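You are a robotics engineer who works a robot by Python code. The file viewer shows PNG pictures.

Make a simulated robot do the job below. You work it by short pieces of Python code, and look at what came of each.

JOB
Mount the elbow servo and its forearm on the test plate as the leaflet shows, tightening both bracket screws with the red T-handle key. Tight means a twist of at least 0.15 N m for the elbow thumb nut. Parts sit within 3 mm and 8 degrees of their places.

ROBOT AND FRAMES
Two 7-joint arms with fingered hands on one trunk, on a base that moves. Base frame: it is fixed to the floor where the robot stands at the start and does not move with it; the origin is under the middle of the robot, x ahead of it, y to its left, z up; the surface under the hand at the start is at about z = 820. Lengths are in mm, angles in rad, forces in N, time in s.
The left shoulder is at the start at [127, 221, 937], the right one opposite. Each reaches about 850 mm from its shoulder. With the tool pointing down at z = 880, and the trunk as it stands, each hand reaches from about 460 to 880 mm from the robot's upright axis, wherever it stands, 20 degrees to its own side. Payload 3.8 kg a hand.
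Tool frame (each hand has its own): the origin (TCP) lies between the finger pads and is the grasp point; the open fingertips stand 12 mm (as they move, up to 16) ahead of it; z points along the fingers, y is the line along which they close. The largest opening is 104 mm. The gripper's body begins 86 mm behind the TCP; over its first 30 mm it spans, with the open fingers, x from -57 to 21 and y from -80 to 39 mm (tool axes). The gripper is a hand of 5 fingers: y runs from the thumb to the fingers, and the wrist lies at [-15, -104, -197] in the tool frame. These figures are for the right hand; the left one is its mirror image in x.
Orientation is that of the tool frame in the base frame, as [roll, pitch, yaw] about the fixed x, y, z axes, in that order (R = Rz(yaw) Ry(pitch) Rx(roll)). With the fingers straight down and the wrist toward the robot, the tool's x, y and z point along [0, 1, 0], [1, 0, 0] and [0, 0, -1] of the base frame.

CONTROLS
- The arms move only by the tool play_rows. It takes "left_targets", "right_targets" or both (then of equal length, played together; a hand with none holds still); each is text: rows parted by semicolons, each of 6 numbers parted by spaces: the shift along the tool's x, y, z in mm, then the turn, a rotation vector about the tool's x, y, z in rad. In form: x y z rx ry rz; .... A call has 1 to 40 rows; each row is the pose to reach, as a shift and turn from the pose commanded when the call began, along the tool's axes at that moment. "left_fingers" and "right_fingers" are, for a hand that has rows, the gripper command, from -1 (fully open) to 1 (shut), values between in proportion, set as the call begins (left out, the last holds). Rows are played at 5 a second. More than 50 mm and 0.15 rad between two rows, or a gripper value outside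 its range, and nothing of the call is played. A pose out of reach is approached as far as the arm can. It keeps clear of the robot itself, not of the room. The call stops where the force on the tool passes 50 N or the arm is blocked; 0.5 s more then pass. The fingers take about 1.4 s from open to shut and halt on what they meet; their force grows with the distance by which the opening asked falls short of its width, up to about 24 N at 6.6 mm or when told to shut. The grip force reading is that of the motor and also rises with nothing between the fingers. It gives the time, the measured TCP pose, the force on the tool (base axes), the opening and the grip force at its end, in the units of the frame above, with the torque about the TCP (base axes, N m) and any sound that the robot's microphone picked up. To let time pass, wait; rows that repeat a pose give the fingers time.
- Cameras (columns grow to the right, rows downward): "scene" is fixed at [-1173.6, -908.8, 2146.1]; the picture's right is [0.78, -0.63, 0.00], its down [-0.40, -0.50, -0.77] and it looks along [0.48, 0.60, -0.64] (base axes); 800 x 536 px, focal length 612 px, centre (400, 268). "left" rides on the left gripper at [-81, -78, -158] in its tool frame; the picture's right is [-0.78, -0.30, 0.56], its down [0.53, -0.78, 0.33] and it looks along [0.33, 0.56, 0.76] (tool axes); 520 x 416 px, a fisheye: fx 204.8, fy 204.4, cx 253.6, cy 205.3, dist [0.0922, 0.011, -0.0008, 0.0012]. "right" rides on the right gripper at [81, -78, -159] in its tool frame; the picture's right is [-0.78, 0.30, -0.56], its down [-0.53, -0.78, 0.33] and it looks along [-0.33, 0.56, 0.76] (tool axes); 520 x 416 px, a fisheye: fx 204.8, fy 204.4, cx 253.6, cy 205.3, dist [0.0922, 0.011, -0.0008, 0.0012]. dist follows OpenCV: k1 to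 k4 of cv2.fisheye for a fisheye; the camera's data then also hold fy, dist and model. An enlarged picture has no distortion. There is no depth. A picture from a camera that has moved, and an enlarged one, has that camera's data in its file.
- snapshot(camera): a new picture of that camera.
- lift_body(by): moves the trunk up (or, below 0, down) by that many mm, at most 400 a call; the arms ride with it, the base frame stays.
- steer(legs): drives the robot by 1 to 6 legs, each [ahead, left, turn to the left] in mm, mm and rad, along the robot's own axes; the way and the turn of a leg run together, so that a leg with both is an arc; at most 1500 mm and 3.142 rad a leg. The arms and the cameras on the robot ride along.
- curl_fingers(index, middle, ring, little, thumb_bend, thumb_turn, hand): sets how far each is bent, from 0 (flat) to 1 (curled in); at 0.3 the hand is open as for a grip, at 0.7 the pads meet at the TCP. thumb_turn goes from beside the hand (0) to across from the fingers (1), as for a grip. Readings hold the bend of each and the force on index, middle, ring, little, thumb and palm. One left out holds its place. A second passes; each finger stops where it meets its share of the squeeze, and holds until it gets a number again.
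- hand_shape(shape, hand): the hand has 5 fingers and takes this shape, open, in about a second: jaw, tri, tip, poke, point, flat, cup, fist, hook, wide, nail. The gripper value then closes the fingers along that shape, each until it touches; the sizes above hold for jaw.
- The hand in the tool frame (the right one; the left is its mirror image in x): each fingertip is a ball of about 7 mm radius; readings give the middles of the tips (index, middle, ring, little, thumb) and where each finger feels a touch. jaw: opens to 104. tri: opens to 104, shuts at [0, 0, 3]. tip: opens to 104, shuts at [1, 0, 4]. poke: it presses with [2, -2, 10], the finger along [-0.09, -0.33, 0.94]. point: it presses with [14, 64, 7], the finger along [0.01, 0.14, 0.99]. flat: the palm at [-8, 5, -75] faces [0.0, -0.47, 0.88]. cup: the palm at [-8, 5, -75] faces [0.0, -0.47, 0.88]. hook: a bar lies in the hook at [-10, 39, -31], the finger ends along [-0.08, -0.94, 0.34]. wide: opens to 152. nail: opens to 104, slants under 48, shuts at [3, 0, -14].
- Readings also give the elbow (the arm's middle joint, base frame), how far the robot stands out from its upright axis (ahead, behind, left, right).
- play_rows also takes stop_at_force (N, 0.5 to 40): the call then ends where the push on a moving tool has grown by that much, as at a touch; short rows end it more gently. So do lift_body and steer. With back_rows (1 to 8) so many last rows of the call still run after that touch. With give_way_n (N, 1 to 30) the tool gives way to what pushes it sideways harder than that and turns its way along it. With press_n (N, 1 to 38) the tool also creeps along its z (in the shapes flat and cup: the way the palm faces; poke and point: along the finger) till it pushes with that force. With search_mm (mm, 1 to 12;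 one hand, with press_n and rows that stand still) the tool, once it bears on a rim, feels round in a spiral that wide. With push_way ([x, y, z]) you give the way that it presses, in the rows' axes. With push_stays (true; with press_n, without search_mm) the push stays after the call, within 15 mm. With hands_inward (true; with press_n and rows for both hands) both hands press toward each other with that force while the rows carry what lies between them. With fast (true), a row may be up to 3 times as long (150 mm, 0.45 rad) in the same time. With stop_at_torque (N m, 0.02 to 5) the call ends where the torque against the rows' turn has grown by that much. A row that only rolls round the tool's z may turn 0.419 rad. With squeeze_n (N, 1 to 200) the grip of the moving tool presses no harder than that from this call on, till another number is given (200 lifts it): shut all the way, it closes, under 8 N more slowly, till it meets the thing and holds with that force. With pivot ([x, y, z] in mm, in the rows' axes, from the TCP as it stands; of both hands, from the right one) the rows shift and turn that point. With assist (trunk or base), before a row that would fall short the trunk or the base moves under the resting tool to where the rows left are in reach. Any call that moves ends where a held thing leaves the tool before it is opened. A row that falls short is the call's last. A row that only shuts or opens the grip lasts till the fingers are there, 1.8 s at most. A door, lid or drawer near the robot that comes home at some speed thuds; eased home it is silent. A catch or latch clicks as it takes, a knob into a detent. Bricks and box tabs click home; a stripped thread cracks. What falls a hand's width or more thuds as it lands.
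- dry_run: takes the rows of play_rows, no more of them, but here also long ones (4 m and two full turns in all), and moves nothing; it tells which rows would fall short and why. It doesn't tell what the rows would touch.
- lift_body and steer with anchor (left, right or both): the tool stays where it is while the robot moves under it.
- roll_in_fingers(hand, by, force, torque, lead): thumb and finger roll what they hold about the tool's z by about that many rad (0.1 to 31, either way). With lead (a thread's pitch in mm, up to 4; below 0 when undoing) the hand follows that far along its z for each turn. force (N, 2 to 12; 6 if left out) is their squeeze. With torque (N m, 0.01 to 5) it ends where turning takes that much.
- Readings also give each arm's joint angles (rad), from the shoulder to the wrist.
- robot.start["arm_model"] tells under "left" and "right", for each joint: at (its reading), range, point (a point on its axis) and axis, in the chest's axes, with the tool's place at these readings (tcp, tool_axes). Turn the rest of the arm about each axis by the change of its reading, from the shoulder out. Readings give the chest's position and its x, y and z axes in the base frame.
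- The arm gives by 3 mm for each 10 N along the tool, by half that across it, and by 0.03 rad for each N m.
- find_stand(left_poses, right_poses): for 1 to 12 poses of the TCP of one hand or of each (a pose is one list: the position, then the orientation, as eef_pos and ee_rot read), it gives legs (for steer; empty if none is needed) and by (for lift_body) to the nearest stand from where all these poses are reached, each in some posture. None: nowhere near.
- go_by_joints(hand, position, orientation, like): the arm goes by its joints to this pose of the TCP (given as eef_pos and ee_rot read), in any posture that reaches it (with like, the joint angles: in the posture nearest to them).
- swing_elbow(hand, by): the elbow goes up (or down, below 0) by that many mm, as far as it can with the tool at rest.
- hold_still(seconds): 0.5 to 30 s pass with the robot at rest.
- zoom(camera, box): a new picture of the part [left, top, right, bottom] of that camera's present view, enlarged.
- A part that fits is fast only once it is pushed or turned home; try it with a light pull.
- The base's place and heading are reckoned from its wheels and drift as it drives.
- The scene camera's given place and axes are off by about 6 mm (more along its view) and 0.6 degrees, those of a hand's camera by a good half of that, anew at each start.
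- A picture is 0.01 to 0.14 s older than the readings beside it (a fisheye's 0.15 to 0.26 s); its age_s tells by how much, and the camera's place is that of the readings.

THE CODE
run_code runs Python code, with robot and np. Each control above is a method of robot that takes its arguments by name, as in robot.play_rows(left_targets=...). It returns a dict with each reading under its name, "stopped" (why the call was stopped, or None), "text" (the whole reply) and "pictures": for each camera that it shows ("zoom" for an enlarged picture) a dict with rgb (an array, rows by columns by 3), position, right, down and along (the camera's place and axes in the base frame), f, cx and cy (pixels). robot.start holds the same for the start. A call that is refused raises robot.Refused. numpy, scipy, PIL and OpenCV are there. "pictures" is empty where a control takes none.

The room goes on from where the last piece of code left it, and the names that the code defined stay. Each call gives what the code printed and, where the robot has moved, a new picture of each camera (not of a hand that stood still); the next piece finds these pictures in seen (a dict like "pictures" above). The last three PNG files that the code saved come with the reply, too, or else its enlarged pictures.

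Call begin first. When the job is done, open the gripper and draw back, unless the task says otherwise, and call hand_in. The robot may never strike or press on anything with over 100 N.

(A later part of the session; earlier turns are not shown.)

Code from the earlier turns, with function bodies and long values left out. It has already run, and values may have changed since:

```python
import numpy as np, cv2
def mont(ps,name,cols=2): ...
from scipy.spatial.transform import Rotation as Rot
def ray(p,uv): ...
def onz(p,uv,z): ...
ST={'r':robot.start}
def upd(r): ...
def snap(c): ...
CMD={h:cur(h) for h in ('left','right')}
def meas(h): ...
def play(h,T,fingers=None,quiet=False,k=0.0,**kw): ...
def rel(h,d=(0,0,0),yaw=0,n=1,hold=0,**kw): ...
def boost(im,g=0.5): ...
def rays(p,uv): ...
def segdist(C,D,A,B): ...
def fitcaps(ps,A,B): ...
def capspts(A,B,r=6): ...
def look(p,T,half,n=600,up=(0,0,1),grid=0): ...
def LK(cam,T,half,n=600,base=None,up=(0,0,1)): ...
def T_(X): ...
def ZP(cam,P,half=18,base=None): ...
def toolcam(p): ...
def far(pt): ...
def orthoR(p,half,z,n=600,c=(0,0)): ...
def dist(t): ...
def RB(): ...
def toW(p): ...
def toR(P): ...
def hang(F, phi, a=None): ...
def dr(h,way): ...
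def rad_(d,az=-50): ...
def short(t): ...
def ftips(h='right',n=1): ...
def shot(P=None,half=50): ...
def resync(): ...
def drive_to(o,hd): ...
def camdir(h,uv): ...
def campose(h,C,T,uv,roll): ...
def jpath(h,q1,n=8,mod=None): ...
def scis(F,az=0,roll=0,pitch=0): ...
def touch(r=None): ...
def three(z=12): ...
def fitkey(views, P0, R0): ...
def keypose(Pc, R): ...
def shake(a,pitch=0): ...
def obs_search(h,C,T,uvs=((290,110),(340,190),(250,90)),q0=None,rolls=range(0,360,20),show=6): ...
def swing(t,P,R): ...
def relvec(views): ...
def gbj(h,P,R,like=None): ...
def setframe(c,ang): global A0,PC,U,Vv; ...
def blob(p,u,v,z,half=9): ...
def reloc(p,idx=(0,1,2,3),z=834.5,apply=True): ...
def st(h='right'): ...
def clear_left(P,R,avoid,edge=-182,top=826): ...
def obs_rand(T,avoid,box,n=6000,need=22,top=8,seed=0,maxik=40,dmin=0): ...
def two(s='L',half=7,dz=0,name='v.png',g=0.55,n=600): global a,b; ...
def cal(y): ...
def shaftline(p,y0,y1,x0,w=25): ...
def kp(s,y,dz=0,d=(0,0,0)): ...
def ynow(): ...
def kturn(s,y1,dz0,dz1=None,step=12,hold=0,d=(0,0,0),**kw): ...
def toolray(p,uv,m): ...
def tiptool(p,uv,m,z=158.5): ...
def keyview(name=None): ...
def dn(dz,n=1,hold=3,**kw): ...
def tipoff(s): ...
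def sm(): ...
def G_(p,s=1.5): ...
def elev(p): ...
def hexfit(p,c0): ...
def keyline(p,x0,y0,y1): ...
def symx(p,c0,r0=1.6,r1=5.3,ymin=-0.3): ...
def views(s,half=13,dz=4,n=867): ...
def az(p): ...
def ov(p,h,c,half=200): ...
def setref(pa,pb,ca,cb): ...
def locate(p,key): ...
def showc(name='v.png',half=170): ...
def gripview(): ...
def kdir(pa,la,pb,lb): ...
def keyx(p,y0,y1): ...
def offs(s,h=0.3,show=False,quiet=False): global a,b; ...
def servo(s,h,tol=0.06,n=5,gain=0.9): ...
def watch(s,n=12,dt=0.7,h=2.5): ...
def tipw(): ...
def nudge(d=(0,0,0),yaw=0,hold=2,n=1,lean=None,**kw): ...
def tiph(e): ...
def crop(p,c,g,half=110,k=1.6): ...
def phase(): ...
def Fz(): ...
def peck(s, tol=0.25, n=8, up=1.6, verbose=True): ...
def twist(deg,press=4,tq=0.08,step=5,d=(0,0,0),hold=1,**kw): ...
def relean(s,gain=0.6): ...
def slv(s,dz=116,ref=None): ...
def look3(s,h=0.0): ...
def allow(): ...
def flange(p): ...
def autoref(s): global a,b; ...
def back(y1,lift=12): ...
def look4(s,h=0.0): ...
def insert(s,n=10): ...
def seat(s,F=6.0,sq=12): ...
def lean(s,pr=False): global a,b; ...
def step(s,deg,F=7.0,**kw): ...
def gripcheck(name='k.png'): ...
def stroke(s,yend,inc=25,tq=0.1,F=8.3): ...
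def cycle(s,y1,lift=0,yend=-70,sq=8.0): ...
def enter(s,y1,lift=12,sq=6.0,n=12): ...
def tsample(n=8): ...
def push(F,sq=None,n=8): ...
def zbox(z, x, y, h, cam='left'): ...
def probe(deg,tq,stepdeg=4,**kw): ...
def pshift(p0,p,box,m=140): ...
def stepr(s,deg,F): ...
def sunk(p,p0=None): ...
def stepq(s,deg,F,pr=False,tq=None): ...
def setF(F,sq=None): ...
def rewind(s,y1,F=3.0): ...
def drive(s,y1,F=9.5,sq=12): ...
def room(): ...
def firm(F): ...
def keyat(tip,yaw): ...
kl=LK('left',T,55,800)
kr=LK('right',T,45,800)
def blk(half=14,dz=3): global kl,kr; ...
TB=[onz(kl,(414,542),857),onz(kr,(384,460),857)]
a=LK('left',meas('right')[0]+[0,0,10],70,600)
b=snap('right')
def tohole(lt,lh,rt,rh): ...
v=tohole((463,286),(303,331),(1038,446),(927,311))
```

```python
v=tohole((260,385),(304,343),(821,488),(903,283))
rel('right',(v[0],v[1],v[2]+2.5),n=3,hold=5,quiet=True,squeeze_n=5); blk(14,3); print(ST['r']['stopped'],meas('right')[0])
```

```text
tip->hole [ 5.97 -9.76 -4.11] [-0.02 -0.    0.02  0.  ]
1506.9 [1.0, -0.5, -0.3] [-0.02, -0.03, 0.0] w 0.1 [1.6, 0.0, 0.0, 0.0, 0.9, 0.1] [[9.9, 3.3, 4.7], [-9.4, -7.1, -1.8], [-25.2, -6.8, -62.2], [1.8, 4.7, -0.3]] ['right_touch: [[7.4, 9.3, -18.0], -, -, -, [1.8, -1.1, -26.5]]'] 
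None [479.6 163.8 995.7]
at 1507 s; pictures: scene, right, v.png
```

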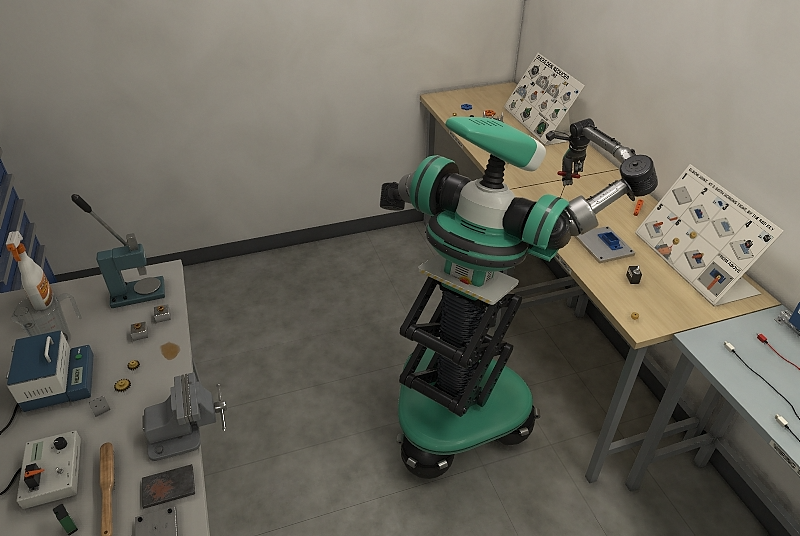

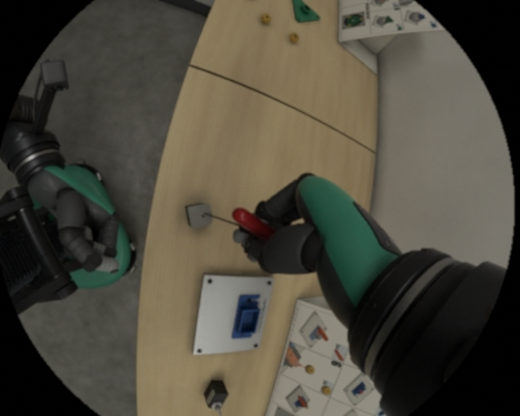

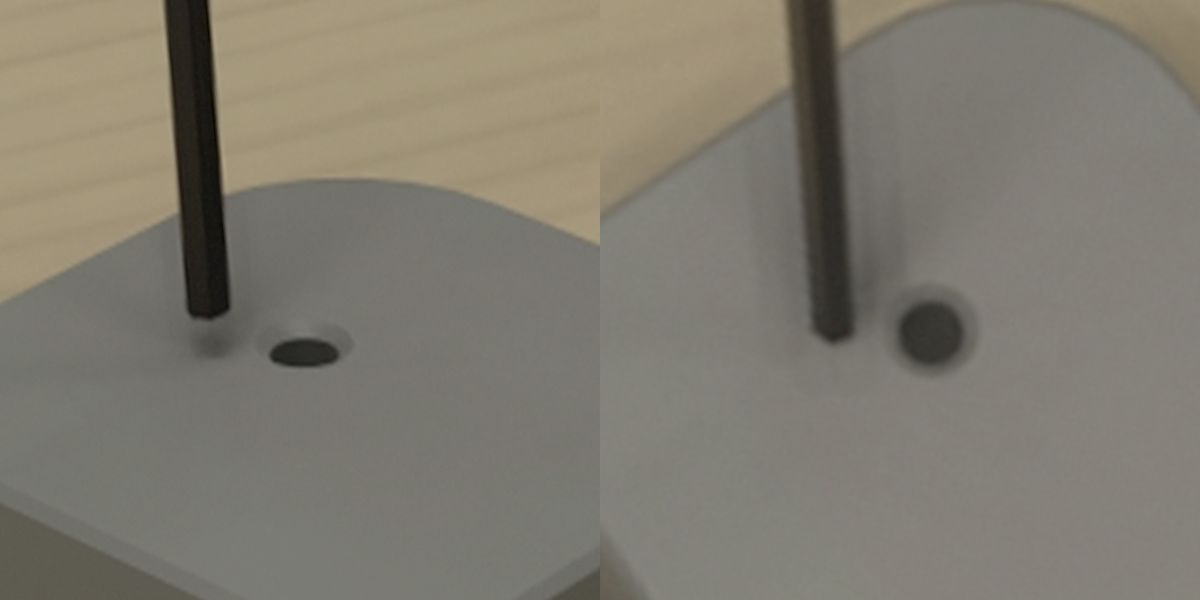

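```python
v=tohole((208,312),(304,343),(833,332),(931,328))
rel('right',(v[0],v[1],v[2]+1.5),n=1,hold=4,quiet=True); blk(14,3); print(ST['r']['stopped'],meas('right')[0])
```

```text
tip->hole [-2.12 -4.22 -2.63] [-0.08 -0.    0.08  0.02]
1508.0 [0.5, 0.1, -0.6] [-0.02, -0.01, 0.01] w 0.1 [1.7, 0.0, 0.0, 0.0, 0.8, 0.1] [[9.9, 3.3, 4.7], [-9.4, -7.1, -1.8], [-25.2, -6.8, -62.2], [1.8, 4.7, -0.3]] ['right_touch: [[7.1, 9.9, -18.3], -, -, -, [2.6, -1.2, -27.0]]'] 
None [476.8 157.5 994.8]
at 1508 s; pictures: scene, right, v.png
```

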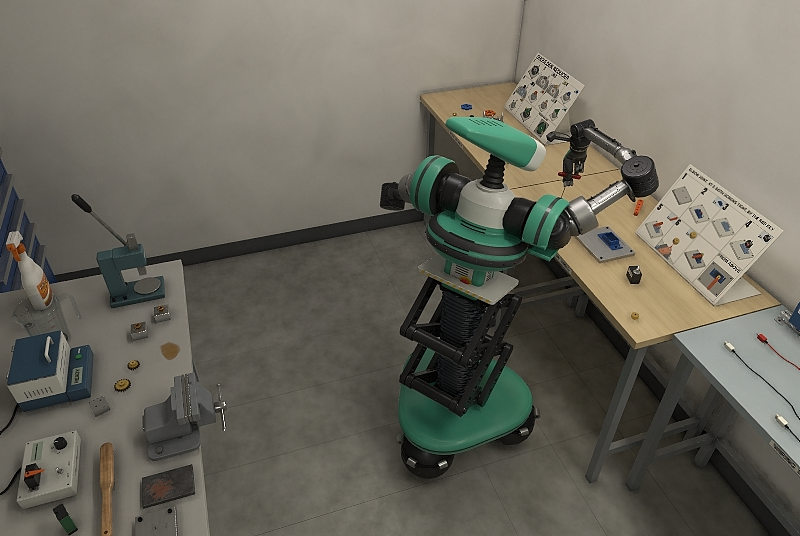

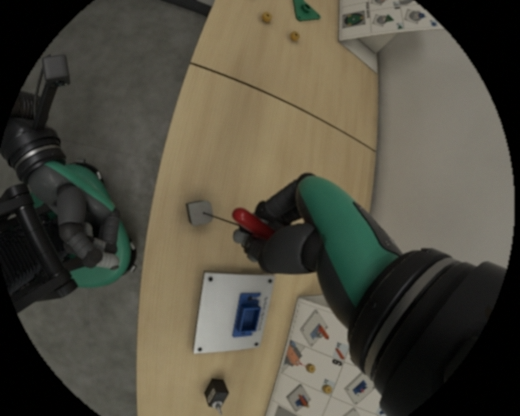

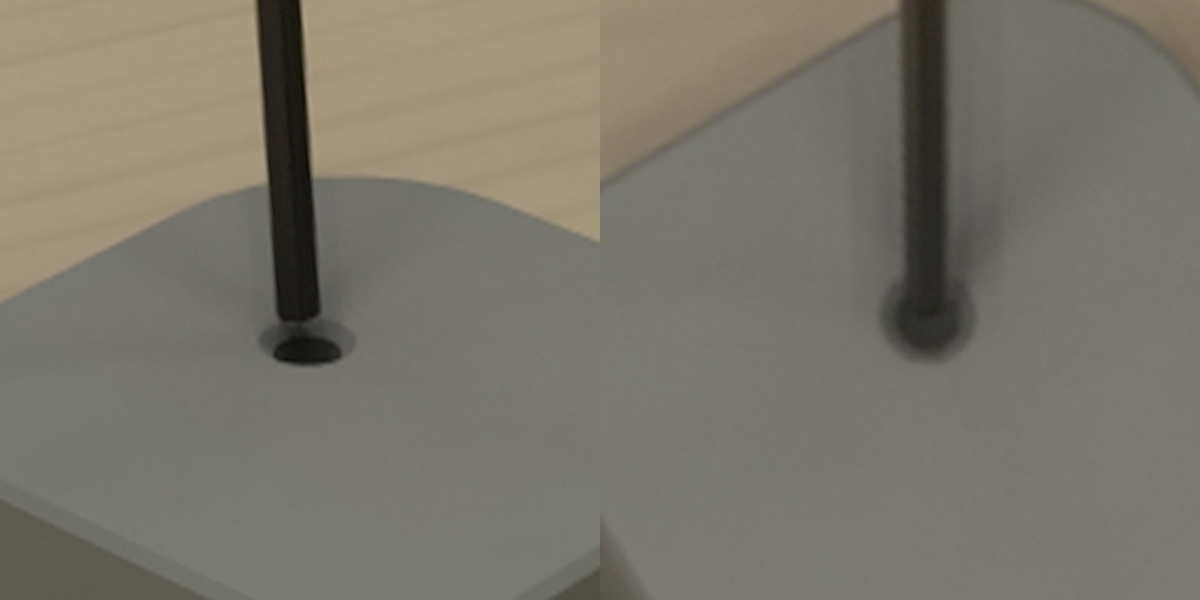

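```python
v=tohole((298,314),(307,341),(928,305),(927,318))
rel('right',(v[0]*0.5,v[1]*0.5,-6),n=3,hold=3,quiet=True); blk(14,3); print(ST['r']['stopped'],meas('right')[0])
```

```text
tip->hole [-0.42  0.11 -1.23] [-0.18 -0.01  0.17  0.06]
1509.7 [0.0, 0.0, -0.4] [0.01, -0.03, -0.01] w 0.1 [0.2, 0.1, 0.0, 0.0, 0.1, 0.0] [[10.0, 4.6, 3.9], [-9.4, -7.1, -1.8], [-24.5, -6.0, -61.2], [1.8, 4.7, -0.3]] [] 
None [478.1 159.1 988.2]
at 1510 s; pictures: scene, right, v.png
```

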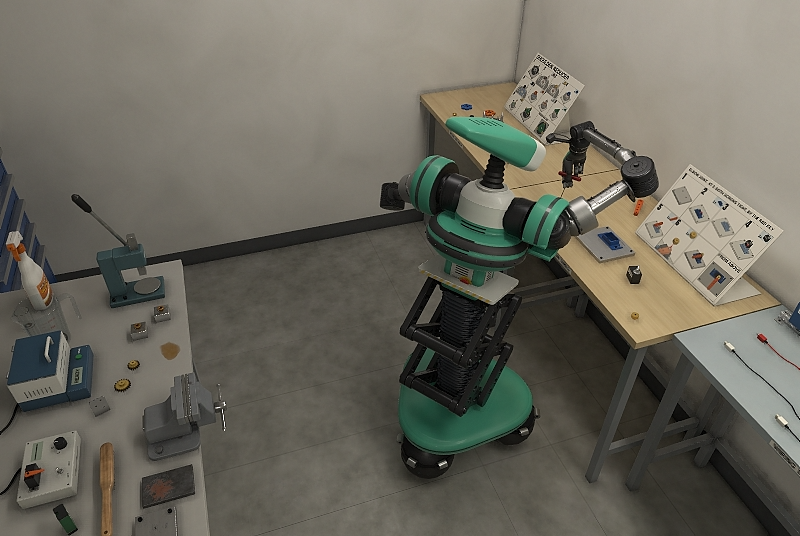

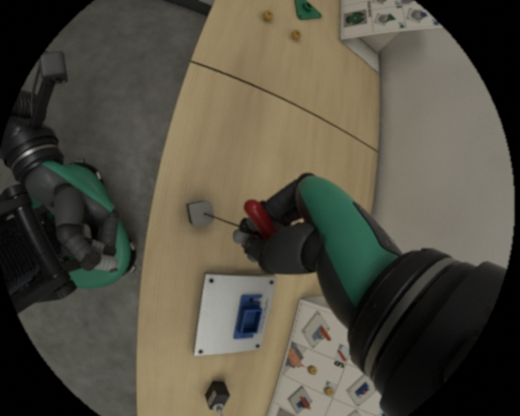

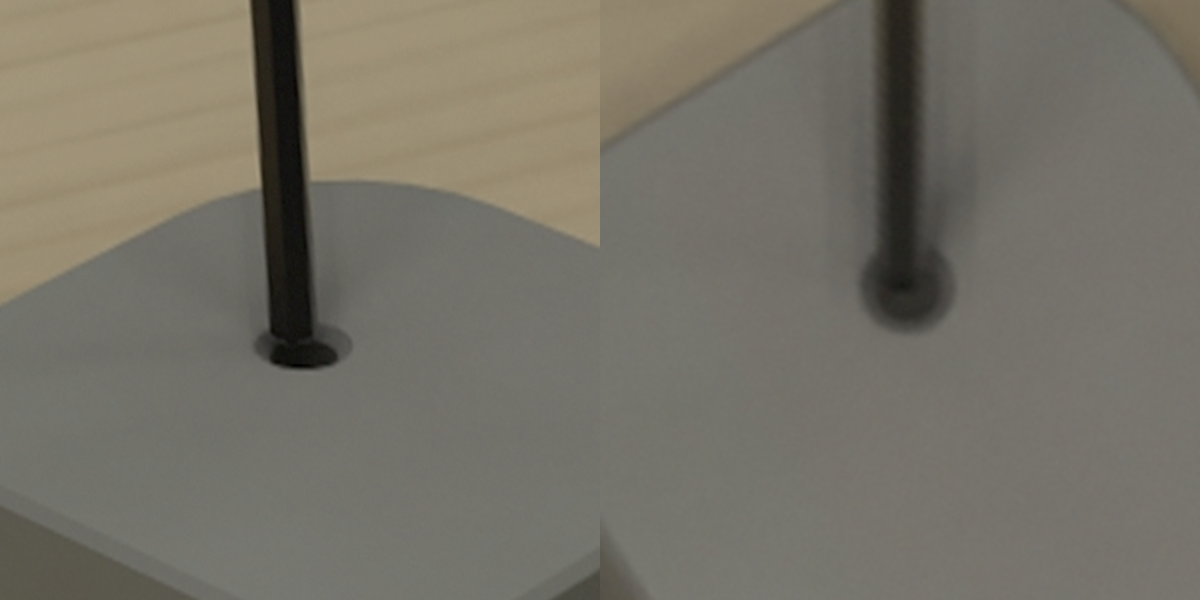

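```python
v=tohole((292,335),(304,344),(901,275),(908,287))
rel('right',(v[0],v[1],5.5),n=3,hold=4,quiet=True); blk(10,1); print(ST['r']['stopped'],meas('right')[0])
```

```text
tip->hole [-0.66 -0.02 -0.24] [-0.05 -0.    0.05  0.02]
1511.4 [0.3, -0.5, -1.1] [-0.01, -0.01, 0.03] w 0.1 [0.4, 0.0, 0.0, 0.0, 0.3, 0.0] [[9.0, 5.0, 4.9], [-9.9, -7.2, -0.9], [-24.4, -7.7, -59.0], [1.8, 4.7, -0.3]] [] 
None [476.6 159.6 994. ]
at 1511 s; pictures: scene, right, v.png
```

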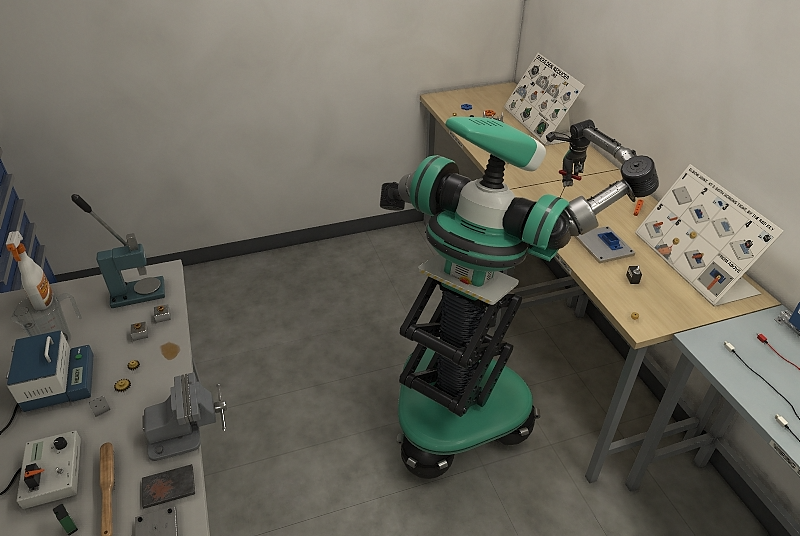

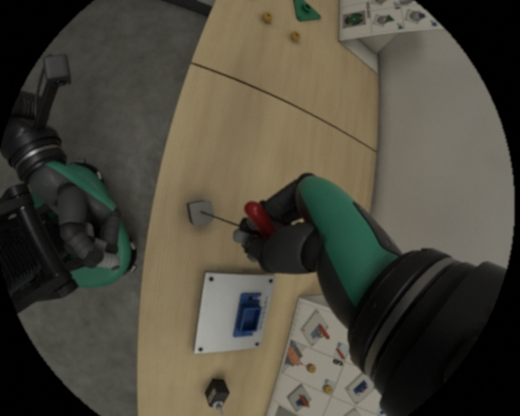

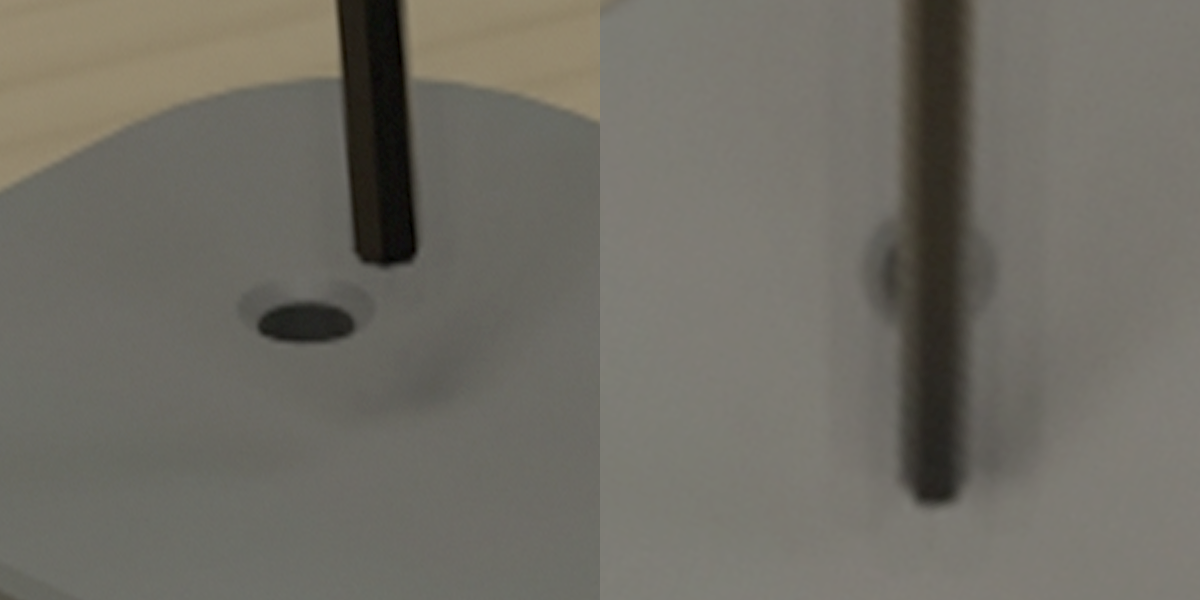

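```python
v=tohole((386,255),(307,306),(934,488),(931,269))
rel('right',(v[0],v[1],v[2]+2.0),n=2,hold=8,quiet=True); blk(10,1); print(ST['r']['stopped'],meas('right')[0])
```

```text
tip->hole [ 7.43 -4.63 -6.51] [-0.01 -0.    0.01  0.  ]
1513.5 [-0.1, -1.1, -0.2] [-0.02, 0.04, 0.0] w 0.1 [0.1, 0.0, 0.0, 0.1, 0.0, 0.1] [[10.4, 5.7, 4.5], [-9.9, -5.0, -1.6], [-25.2, -4.6, -63.8], [1.8, 4.7, -0.3]] [] 
None [483.6 154.7 990.3]
at 1514 s; pictures: scene, right, v.png
```

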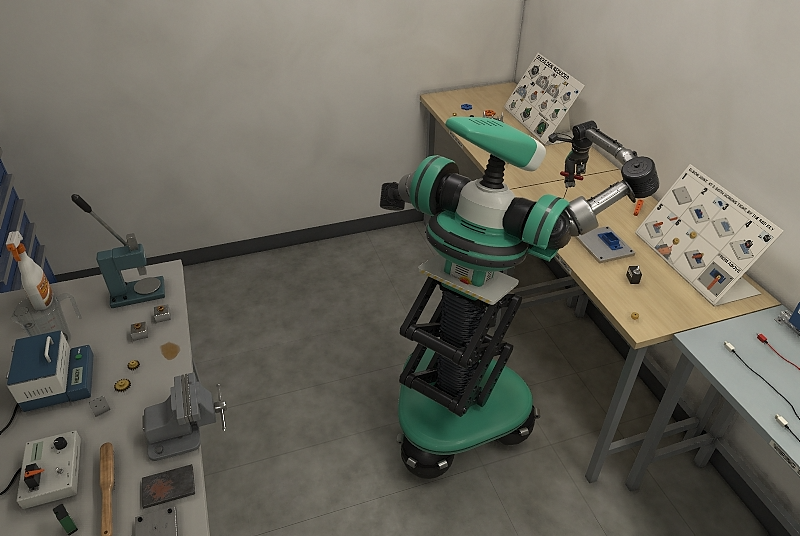

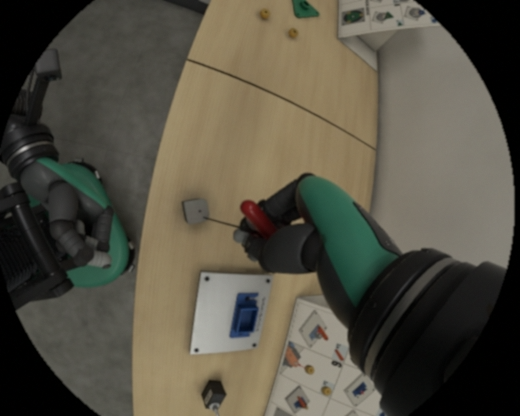

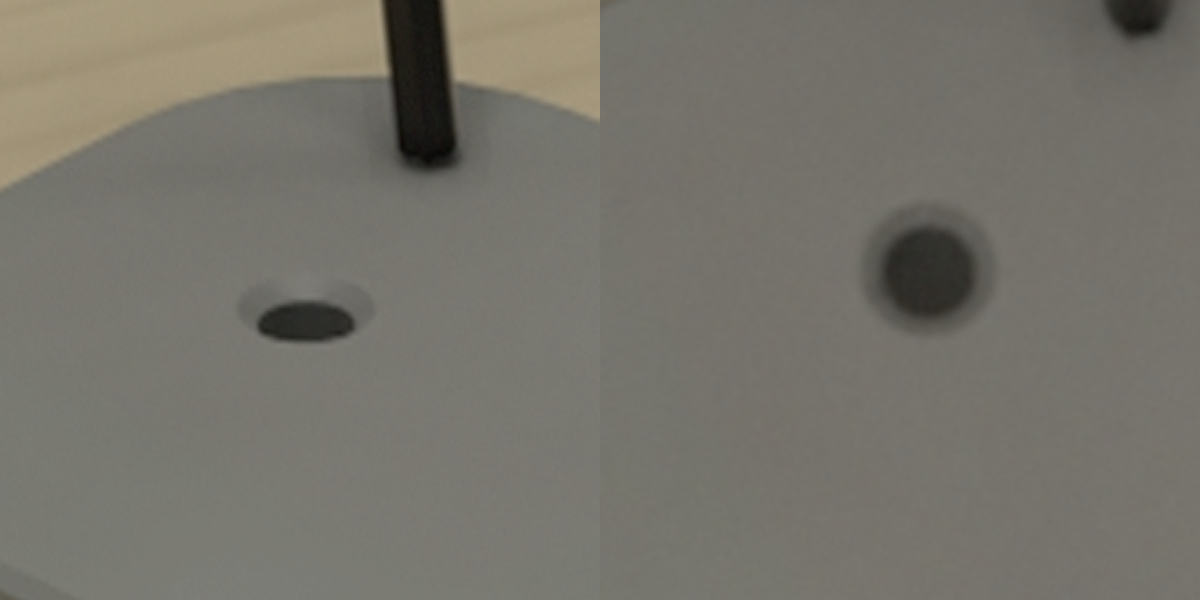

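```python
print(ST['r']['right_bend'])
r=upd(robot.curl_fingers(hand='right',little=0.95)); st(); print(r['right_bend'])
rel('right',(-5,5,7),n=3,hold=6,quiet=True); blk(20,3); print(ST['r']['stopped'],meas('right')[0],ST['r']['right_bend'])
```

```text
[0.7, 0.75, 1.0, 1.0, 0.7, 1.0]
1514.7 [0.0, 0.1, -0.4] [-0.02, 0.0, -0.01] w 0.1 [0.2, 0.0, 0.0, 0.1, 0.1, 0.1] [[10.4, 5.7, 4.5], [-9.9, -5.0, -1.6], [-24.3, -5.4, -62.8], [1.8, 4.7, -0.3]] [] 
[0.7, 0.75, 1.0, 1.0, 0.7, 1.0]
1516.6 [-0.1, -0.3, -0.7] [-0.02, -0.01, -0.01] w 0.1 [0.2, 0.1, 0.1, 0.1, 0.0, 0.0] [[10.4, 5.7, 4.5], [-9.9, -5.0, -1.6], [-24.3, -5.4, -62.8], [1.8, 4.7, -0.3]] [] 
None [479.8 159.4 996.3] [0.7, 0.75, 1.0, 1.0, 0.7, 1.0]
at 1517 s; pictures: scene, right, v.png
```

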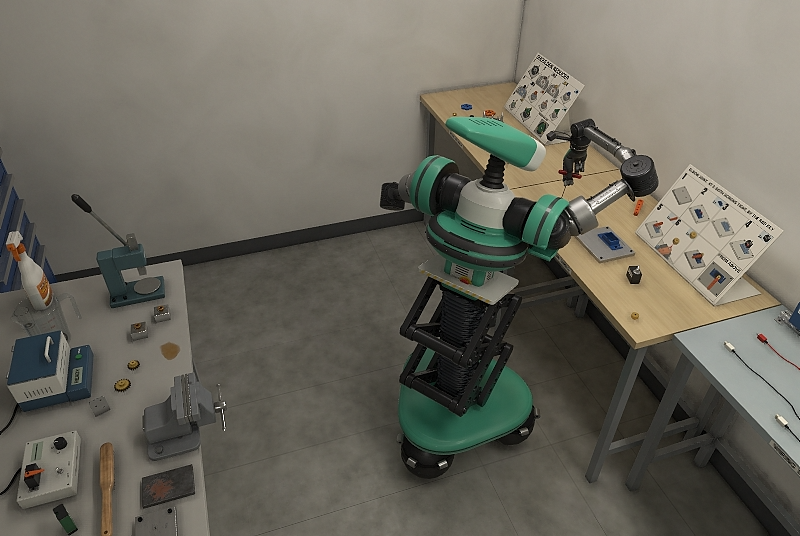

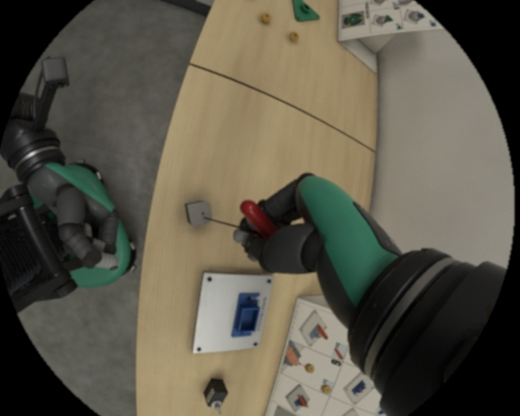

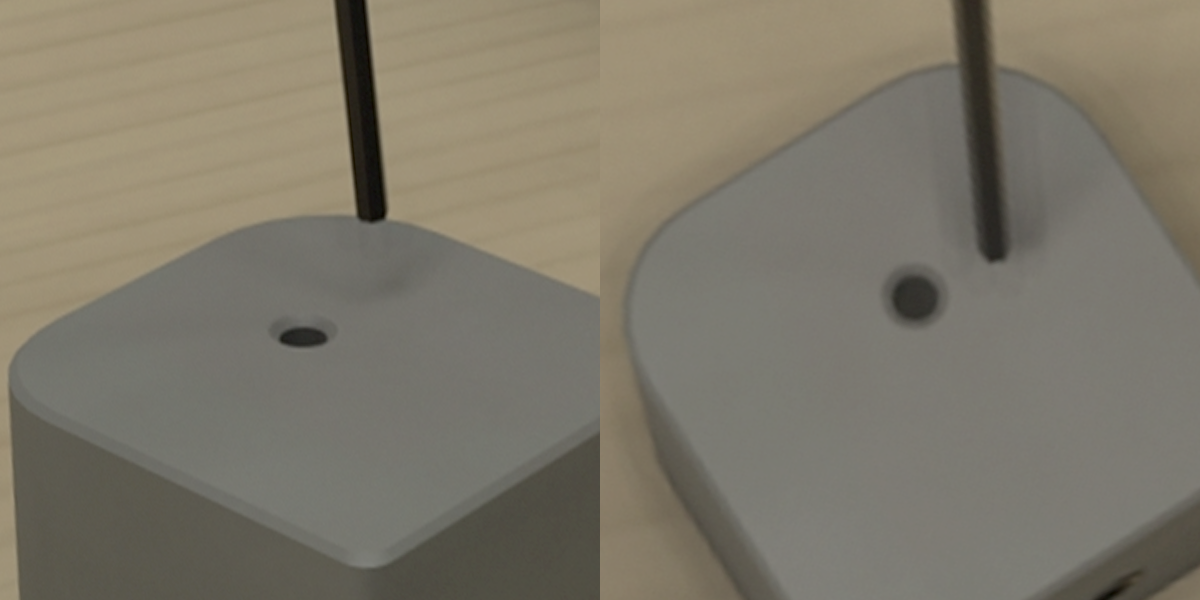

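```python
v=tohole((372,216),(303,331),(993,252),(914,295))
rel('right',(v[0],v[1],v[2]+2.0),n=3,hold=5,quiet=True); blk(10,1); print(ST['r']['stopped'],meas('right')[0])
```

```text
tip->hole [ 1.73  5.04 -7.31] [-0.02 -0.    0.02  0.01]
1518.4 [-0.7, 0.3, -0.4] [0.01, -0.02, -0.01] w 0.1 [0.2, 0.0, 0.0, 0.0, 0.0, 0.0] [[10.4, 5.7, 4.5], [-9.9, -5.0, -1.6], [-24.3, -5.4, -62.8], [1.8, 4.7, -0.3]] [] 
None [481.9 165.  991.3]
at 1518 s; pictures: scene, right, v.png
```

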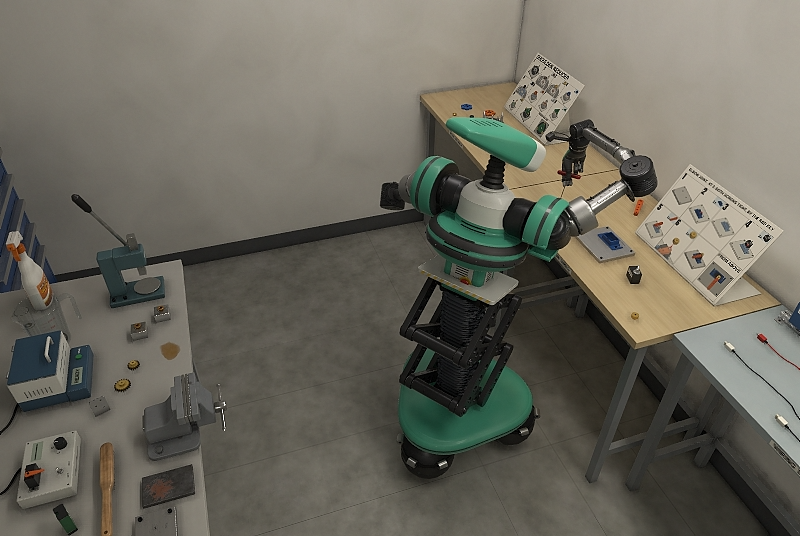

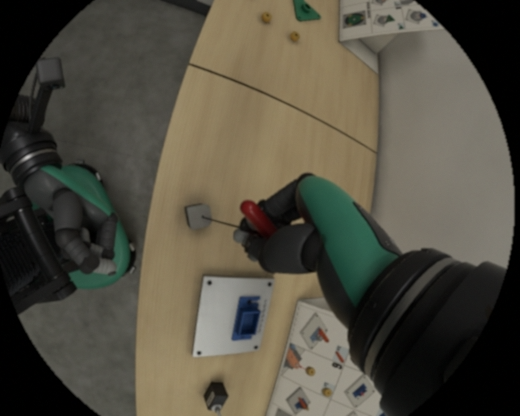

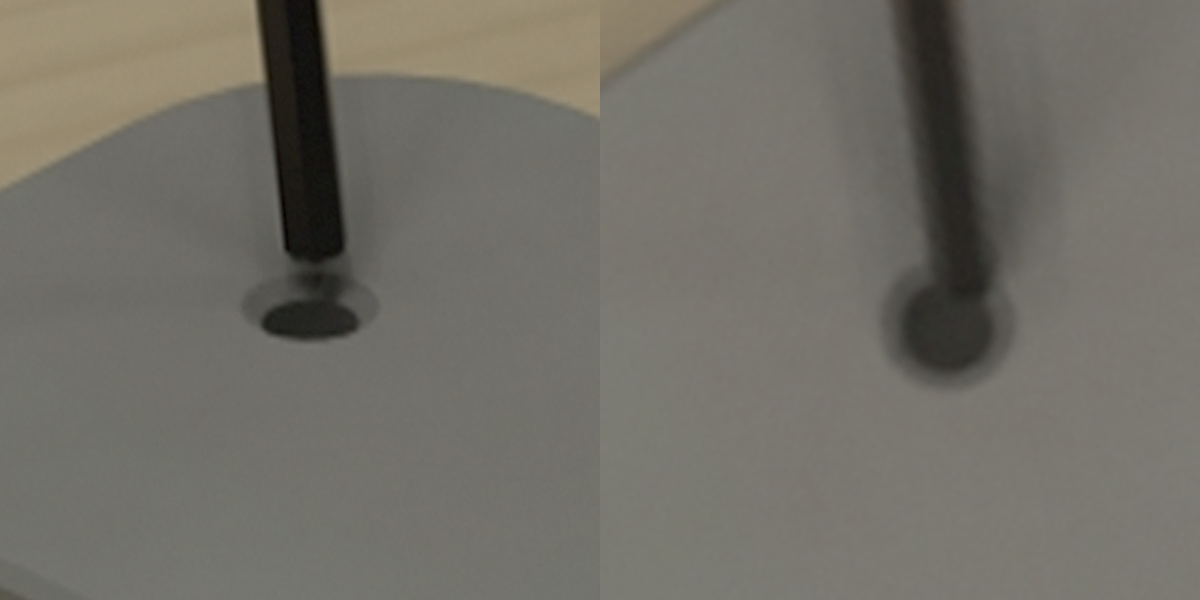

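```python
v=tohole((315,250),(311,305),(964,283),(948,324))
rel('right',(v[0]*1.1,v[1]*1.1,v[2]+0.8),n=1,hold=5,quiet=True); blk(10,1); print(ST['r']['stopped'],meas('right')[0])
```

```text
tip->hole [-0.61  1.02 -1.45] [-0.08 -0.    0.08  0.02]
1519.7 [0.0, 0.0, -0.8] [0.0, 0.0, 0.0] w 0.1 [0.3, 0.0, 0.0, 0.0, 0.0, 0.0] [[10.4, 5.7, 4.5], [-9.9, -5.0, -1.6], [-24.3, -5.4, -62.8], [1.8, 4.7, -0.3]] [] 
None [480.  165.8 990.6]
at 1520 s; pictures: scene, v.png
```

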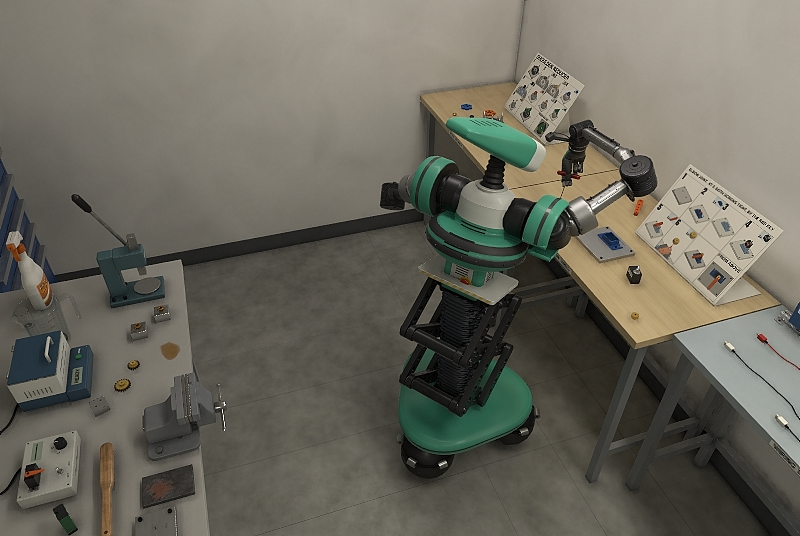

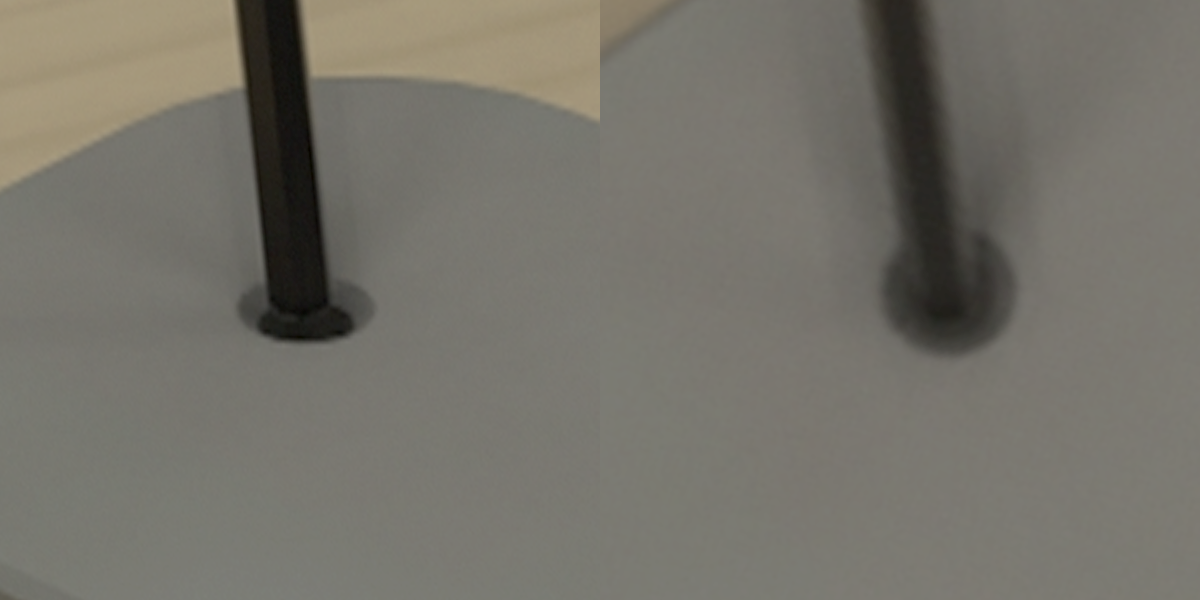

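```python
v=tohole((299,307),(307,306),(944,305),(948,291))
rel('right',(0,0,-3.5),n=3,hold=4,quiet=True); blk(14,3); print(ST['r']['stopped'],meas('right')[0])
```

```text
tip->hole [ 0.25 -0.51 -0.26] [-0.12 -0.01  0.12  0.03]
1521.2 [0.5, -0.6, -0.3] [-0.02, 0.01, 0.01] w 0.1 [0.2, 0.2, 0.1, 0.1, 0.0, 0.0] [[10.4, 5.7, 4.5], [-9.9, -5.0, -1.6], [-24.3, -5.4, -62.8], [1.8, 4.7, -0.3]] [] 
None [479.8 165.5 986.6]
at 1521 s; pictures: scene, right, v.png
```

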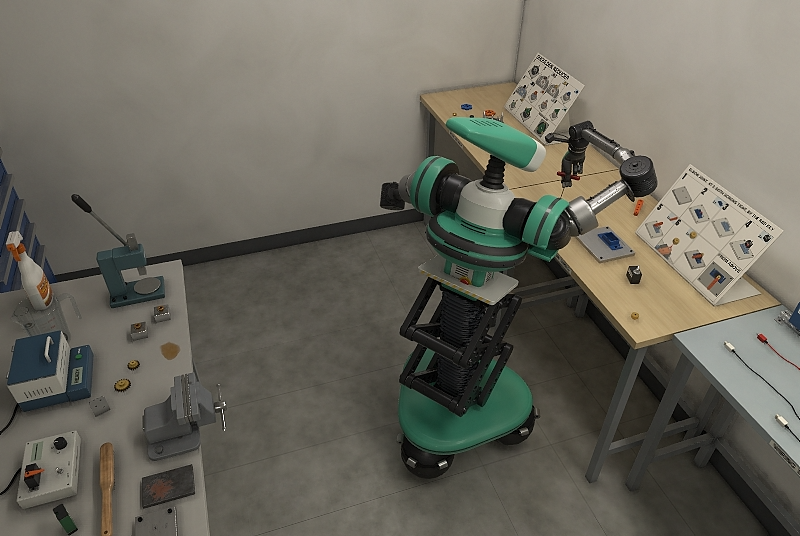

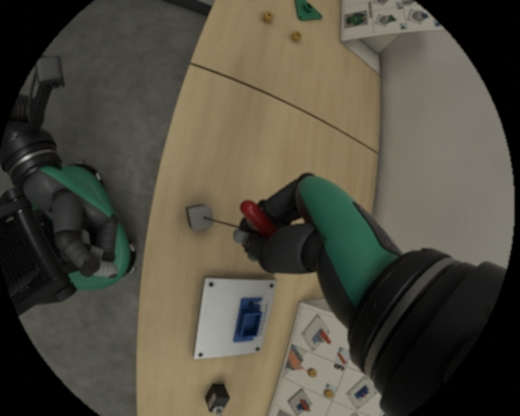

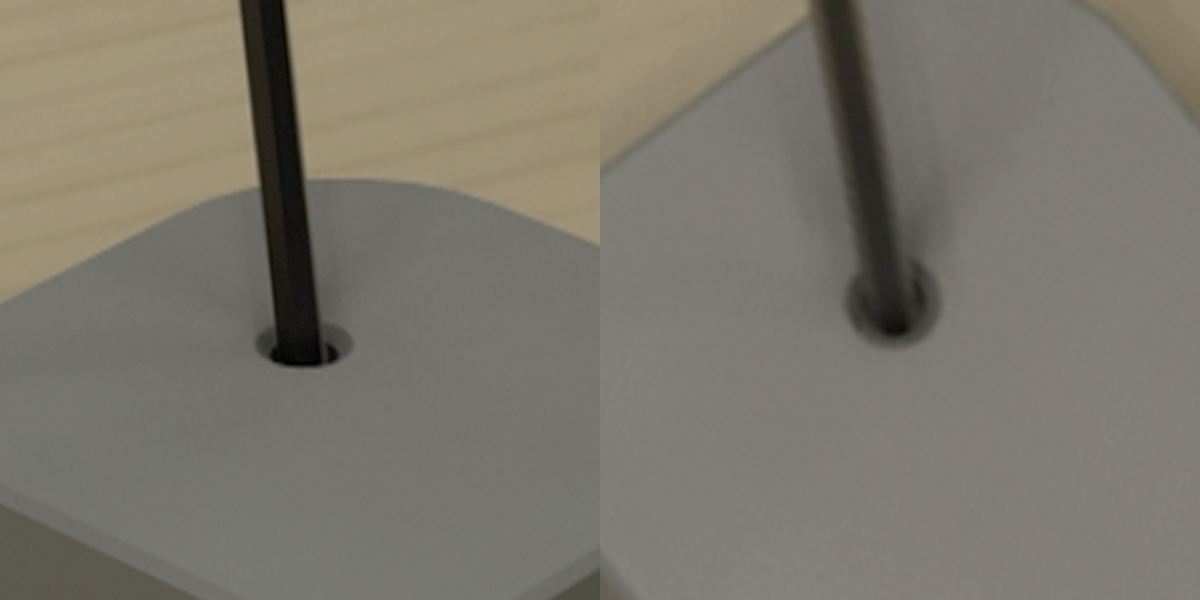

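```python
def axis2(l0,l1,r0,r1):
    n1=np.cross(ray(kl,l0),ray(kl,l1)); n2=np.cross(ray(kr,(r0[0]-600,r0[1])),ray(kr,(r1[0]-600,r1[1])))
    d=np.cross(n1,n2); d/=np.linalg.norm(d); d*=np.sign(d[2]); print('axis',np.round(d,3),'angle between planes',np.degrees(np.arccos(abs(n1@n2)/np.linalg.norm(n1)/np.linalg.norm(n2)))); return d
d=axis2((298,350),(262,0),(890,300),(834,0))
a=LK('left',np.array([475,170,930.]),110,700); b=LK('right',np.array([475,170,930.]),90,700); mont([boost(a,0.7),boost(b,0.7)],'w.png'); print(a['position'],a['right'],b['position'],b['right'])
```

```text
axis [ 0.17 -0.05  0.98] angle between planes 17.70734053119597
[327.8 337.7 974.8] [-0.75 -0.66  0.  ] [ 412.88  227.43 1164.37] [-0.68 -0.73  0.  ]
at 1521 s; pictures: w.png
```

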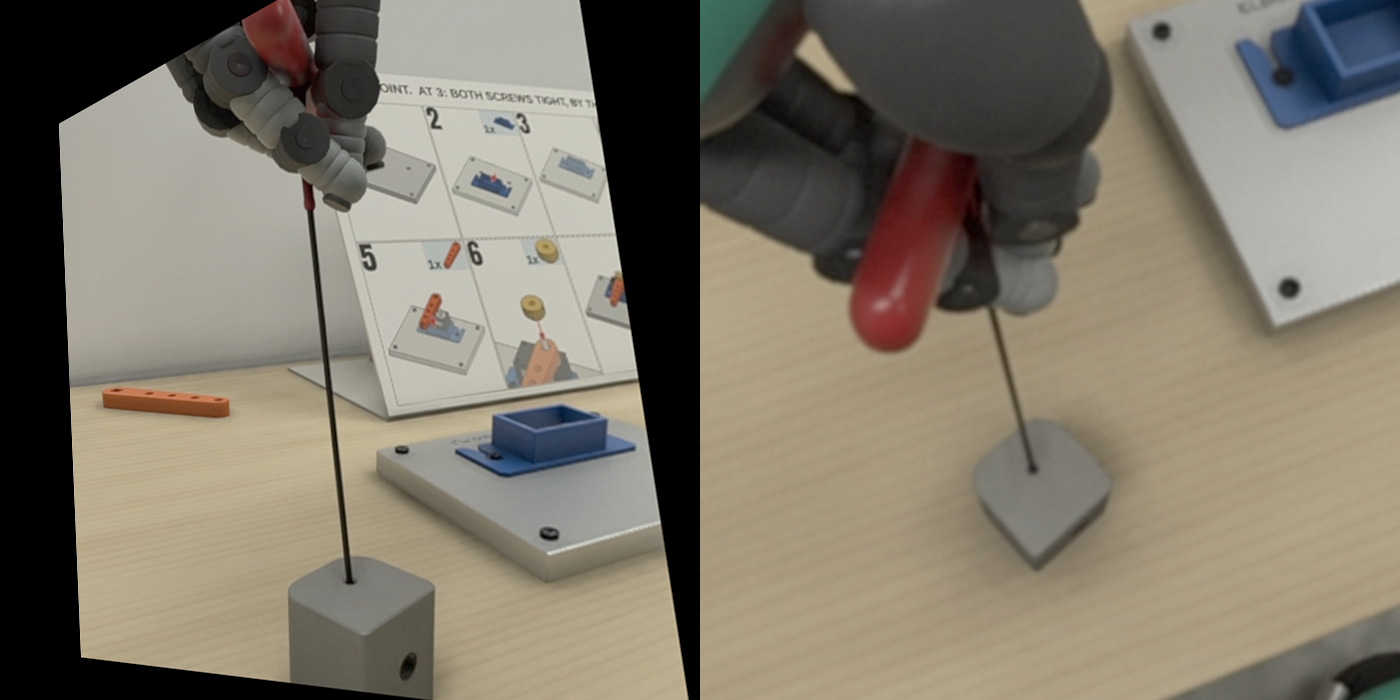

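```python
P,R=meas('right'); print(R.round(2)); s=P+R@np.array([0.5,11,-8]); print(s, s-TB[1])
# sleeve end by rays
bb=lambda uv:(uv[0]-700,uv[1])
h1=onz(a,(350,581),857.); h2=onz(b,bb((1033,467)),857.); print(h1,h2)
def onlen(p,uv,H,L):
    d=ray(p,uv); o=p['position']-H; B=2*d@o; C=o@o-L*L; t=np.roots([1,B,C]); return [np.round(p['position']+tt*d-H,1) for tt in t]
print(onlen(a,(309,209),h1,112-3))
c=LK('scene',np.array([475,175,930.]),130,700); mont([boost(c,0.8)],'w.png',1); print(c['right'])
```

```text
[[-0.71  0.65 -0.26]
 [ 0.7   0.64 -0.32]
 [-0.04 -0.41 -0.91]]
[488.65 175.46 989.37] [ 21.09  -8.25 132.37]
[467.41 178.41 857.  ] [468.33 183.43 857.  ]
[array([  8.9+29.8j,   7.7-30.4j, 116.4 -0.3j]), array([  8.9-29.8j,   7.7+30.4j, 116.4 +0.3j])]
[ 0.55 -0.84  0.  ]
at 1521 s; pictures: w.png
```

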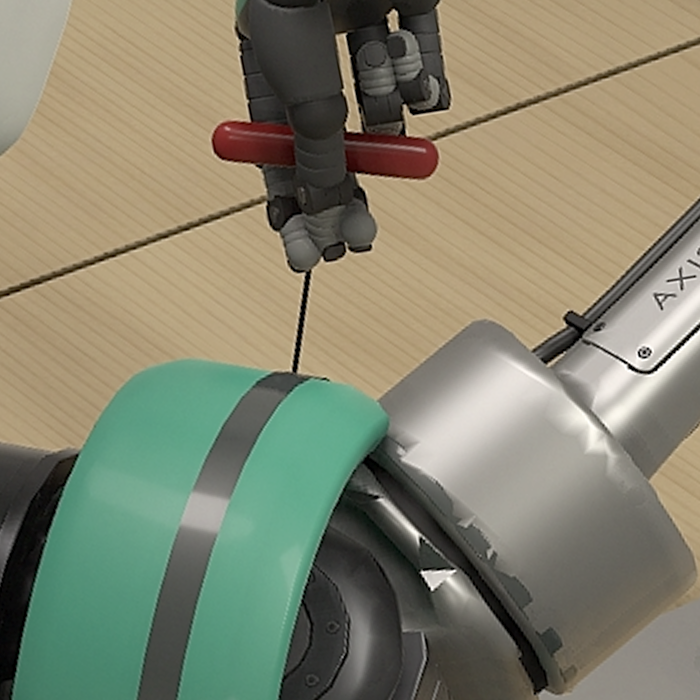

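```python
d=np.array([0.16,-0.035,0.986]); d/=np.linalg.norm(d); ax=np.cross(d,[0,0,1.]); ang=np.arcsin(np.linalg.norm(ax)); ax/=np.linalg.norm(ax)
P0,R0=CMD['right']; H=np.array([468,183.5,856.]); T=[]
for i in range(1,11):
    Q=Rot.from_rotvec(ax*ang*i/10).as_matrix(); T.append((H+Q@(P0-H)-np.array([0,0,4.*i/10]),Q@R0))
T+=[T[-1]]*4
play('right',T); st()
def keyview():
    global a,b,c
    a=LK('left',np.array([468,179,930.]),110,600); b=LK('right',np.array([468,183,930.]),90,600); c=LK('scene',np.array([470,175,950.]),100,600); mont([boost(a,0.7),boost(b,0.7),boost(c,0.8)],'w.png',3)
keyview()
```

```text
t1524.1 right [459.6 170.6 984.1] yaw 41.6 z [-0.108, -0.353, -0.929] F [-0.1, 0.3, 0.4] T [0.01, 0.04, 0.01] w 0.1 g 0.1 ff [0.2, 0.3, 0.0, 0.1, 0.0, 0.0]
   err [1.09 1.12 0.79] [1.3 0.5 1.3]
1524.1 [-0.1, 0.3, 0.4] [0.01, 0.04, 0.01] w 0.1 [0.2, 0.3, 0.0, 0.1, 0.0, 0.0] [[10.4, 5.7, 4.5], [-9.9, -5.0, -1.6], [-24.3, -5.4, -62.8], [1.8, 4.7, -0.3]] []
at 1524 s; pictures: scene, right, w.png
```

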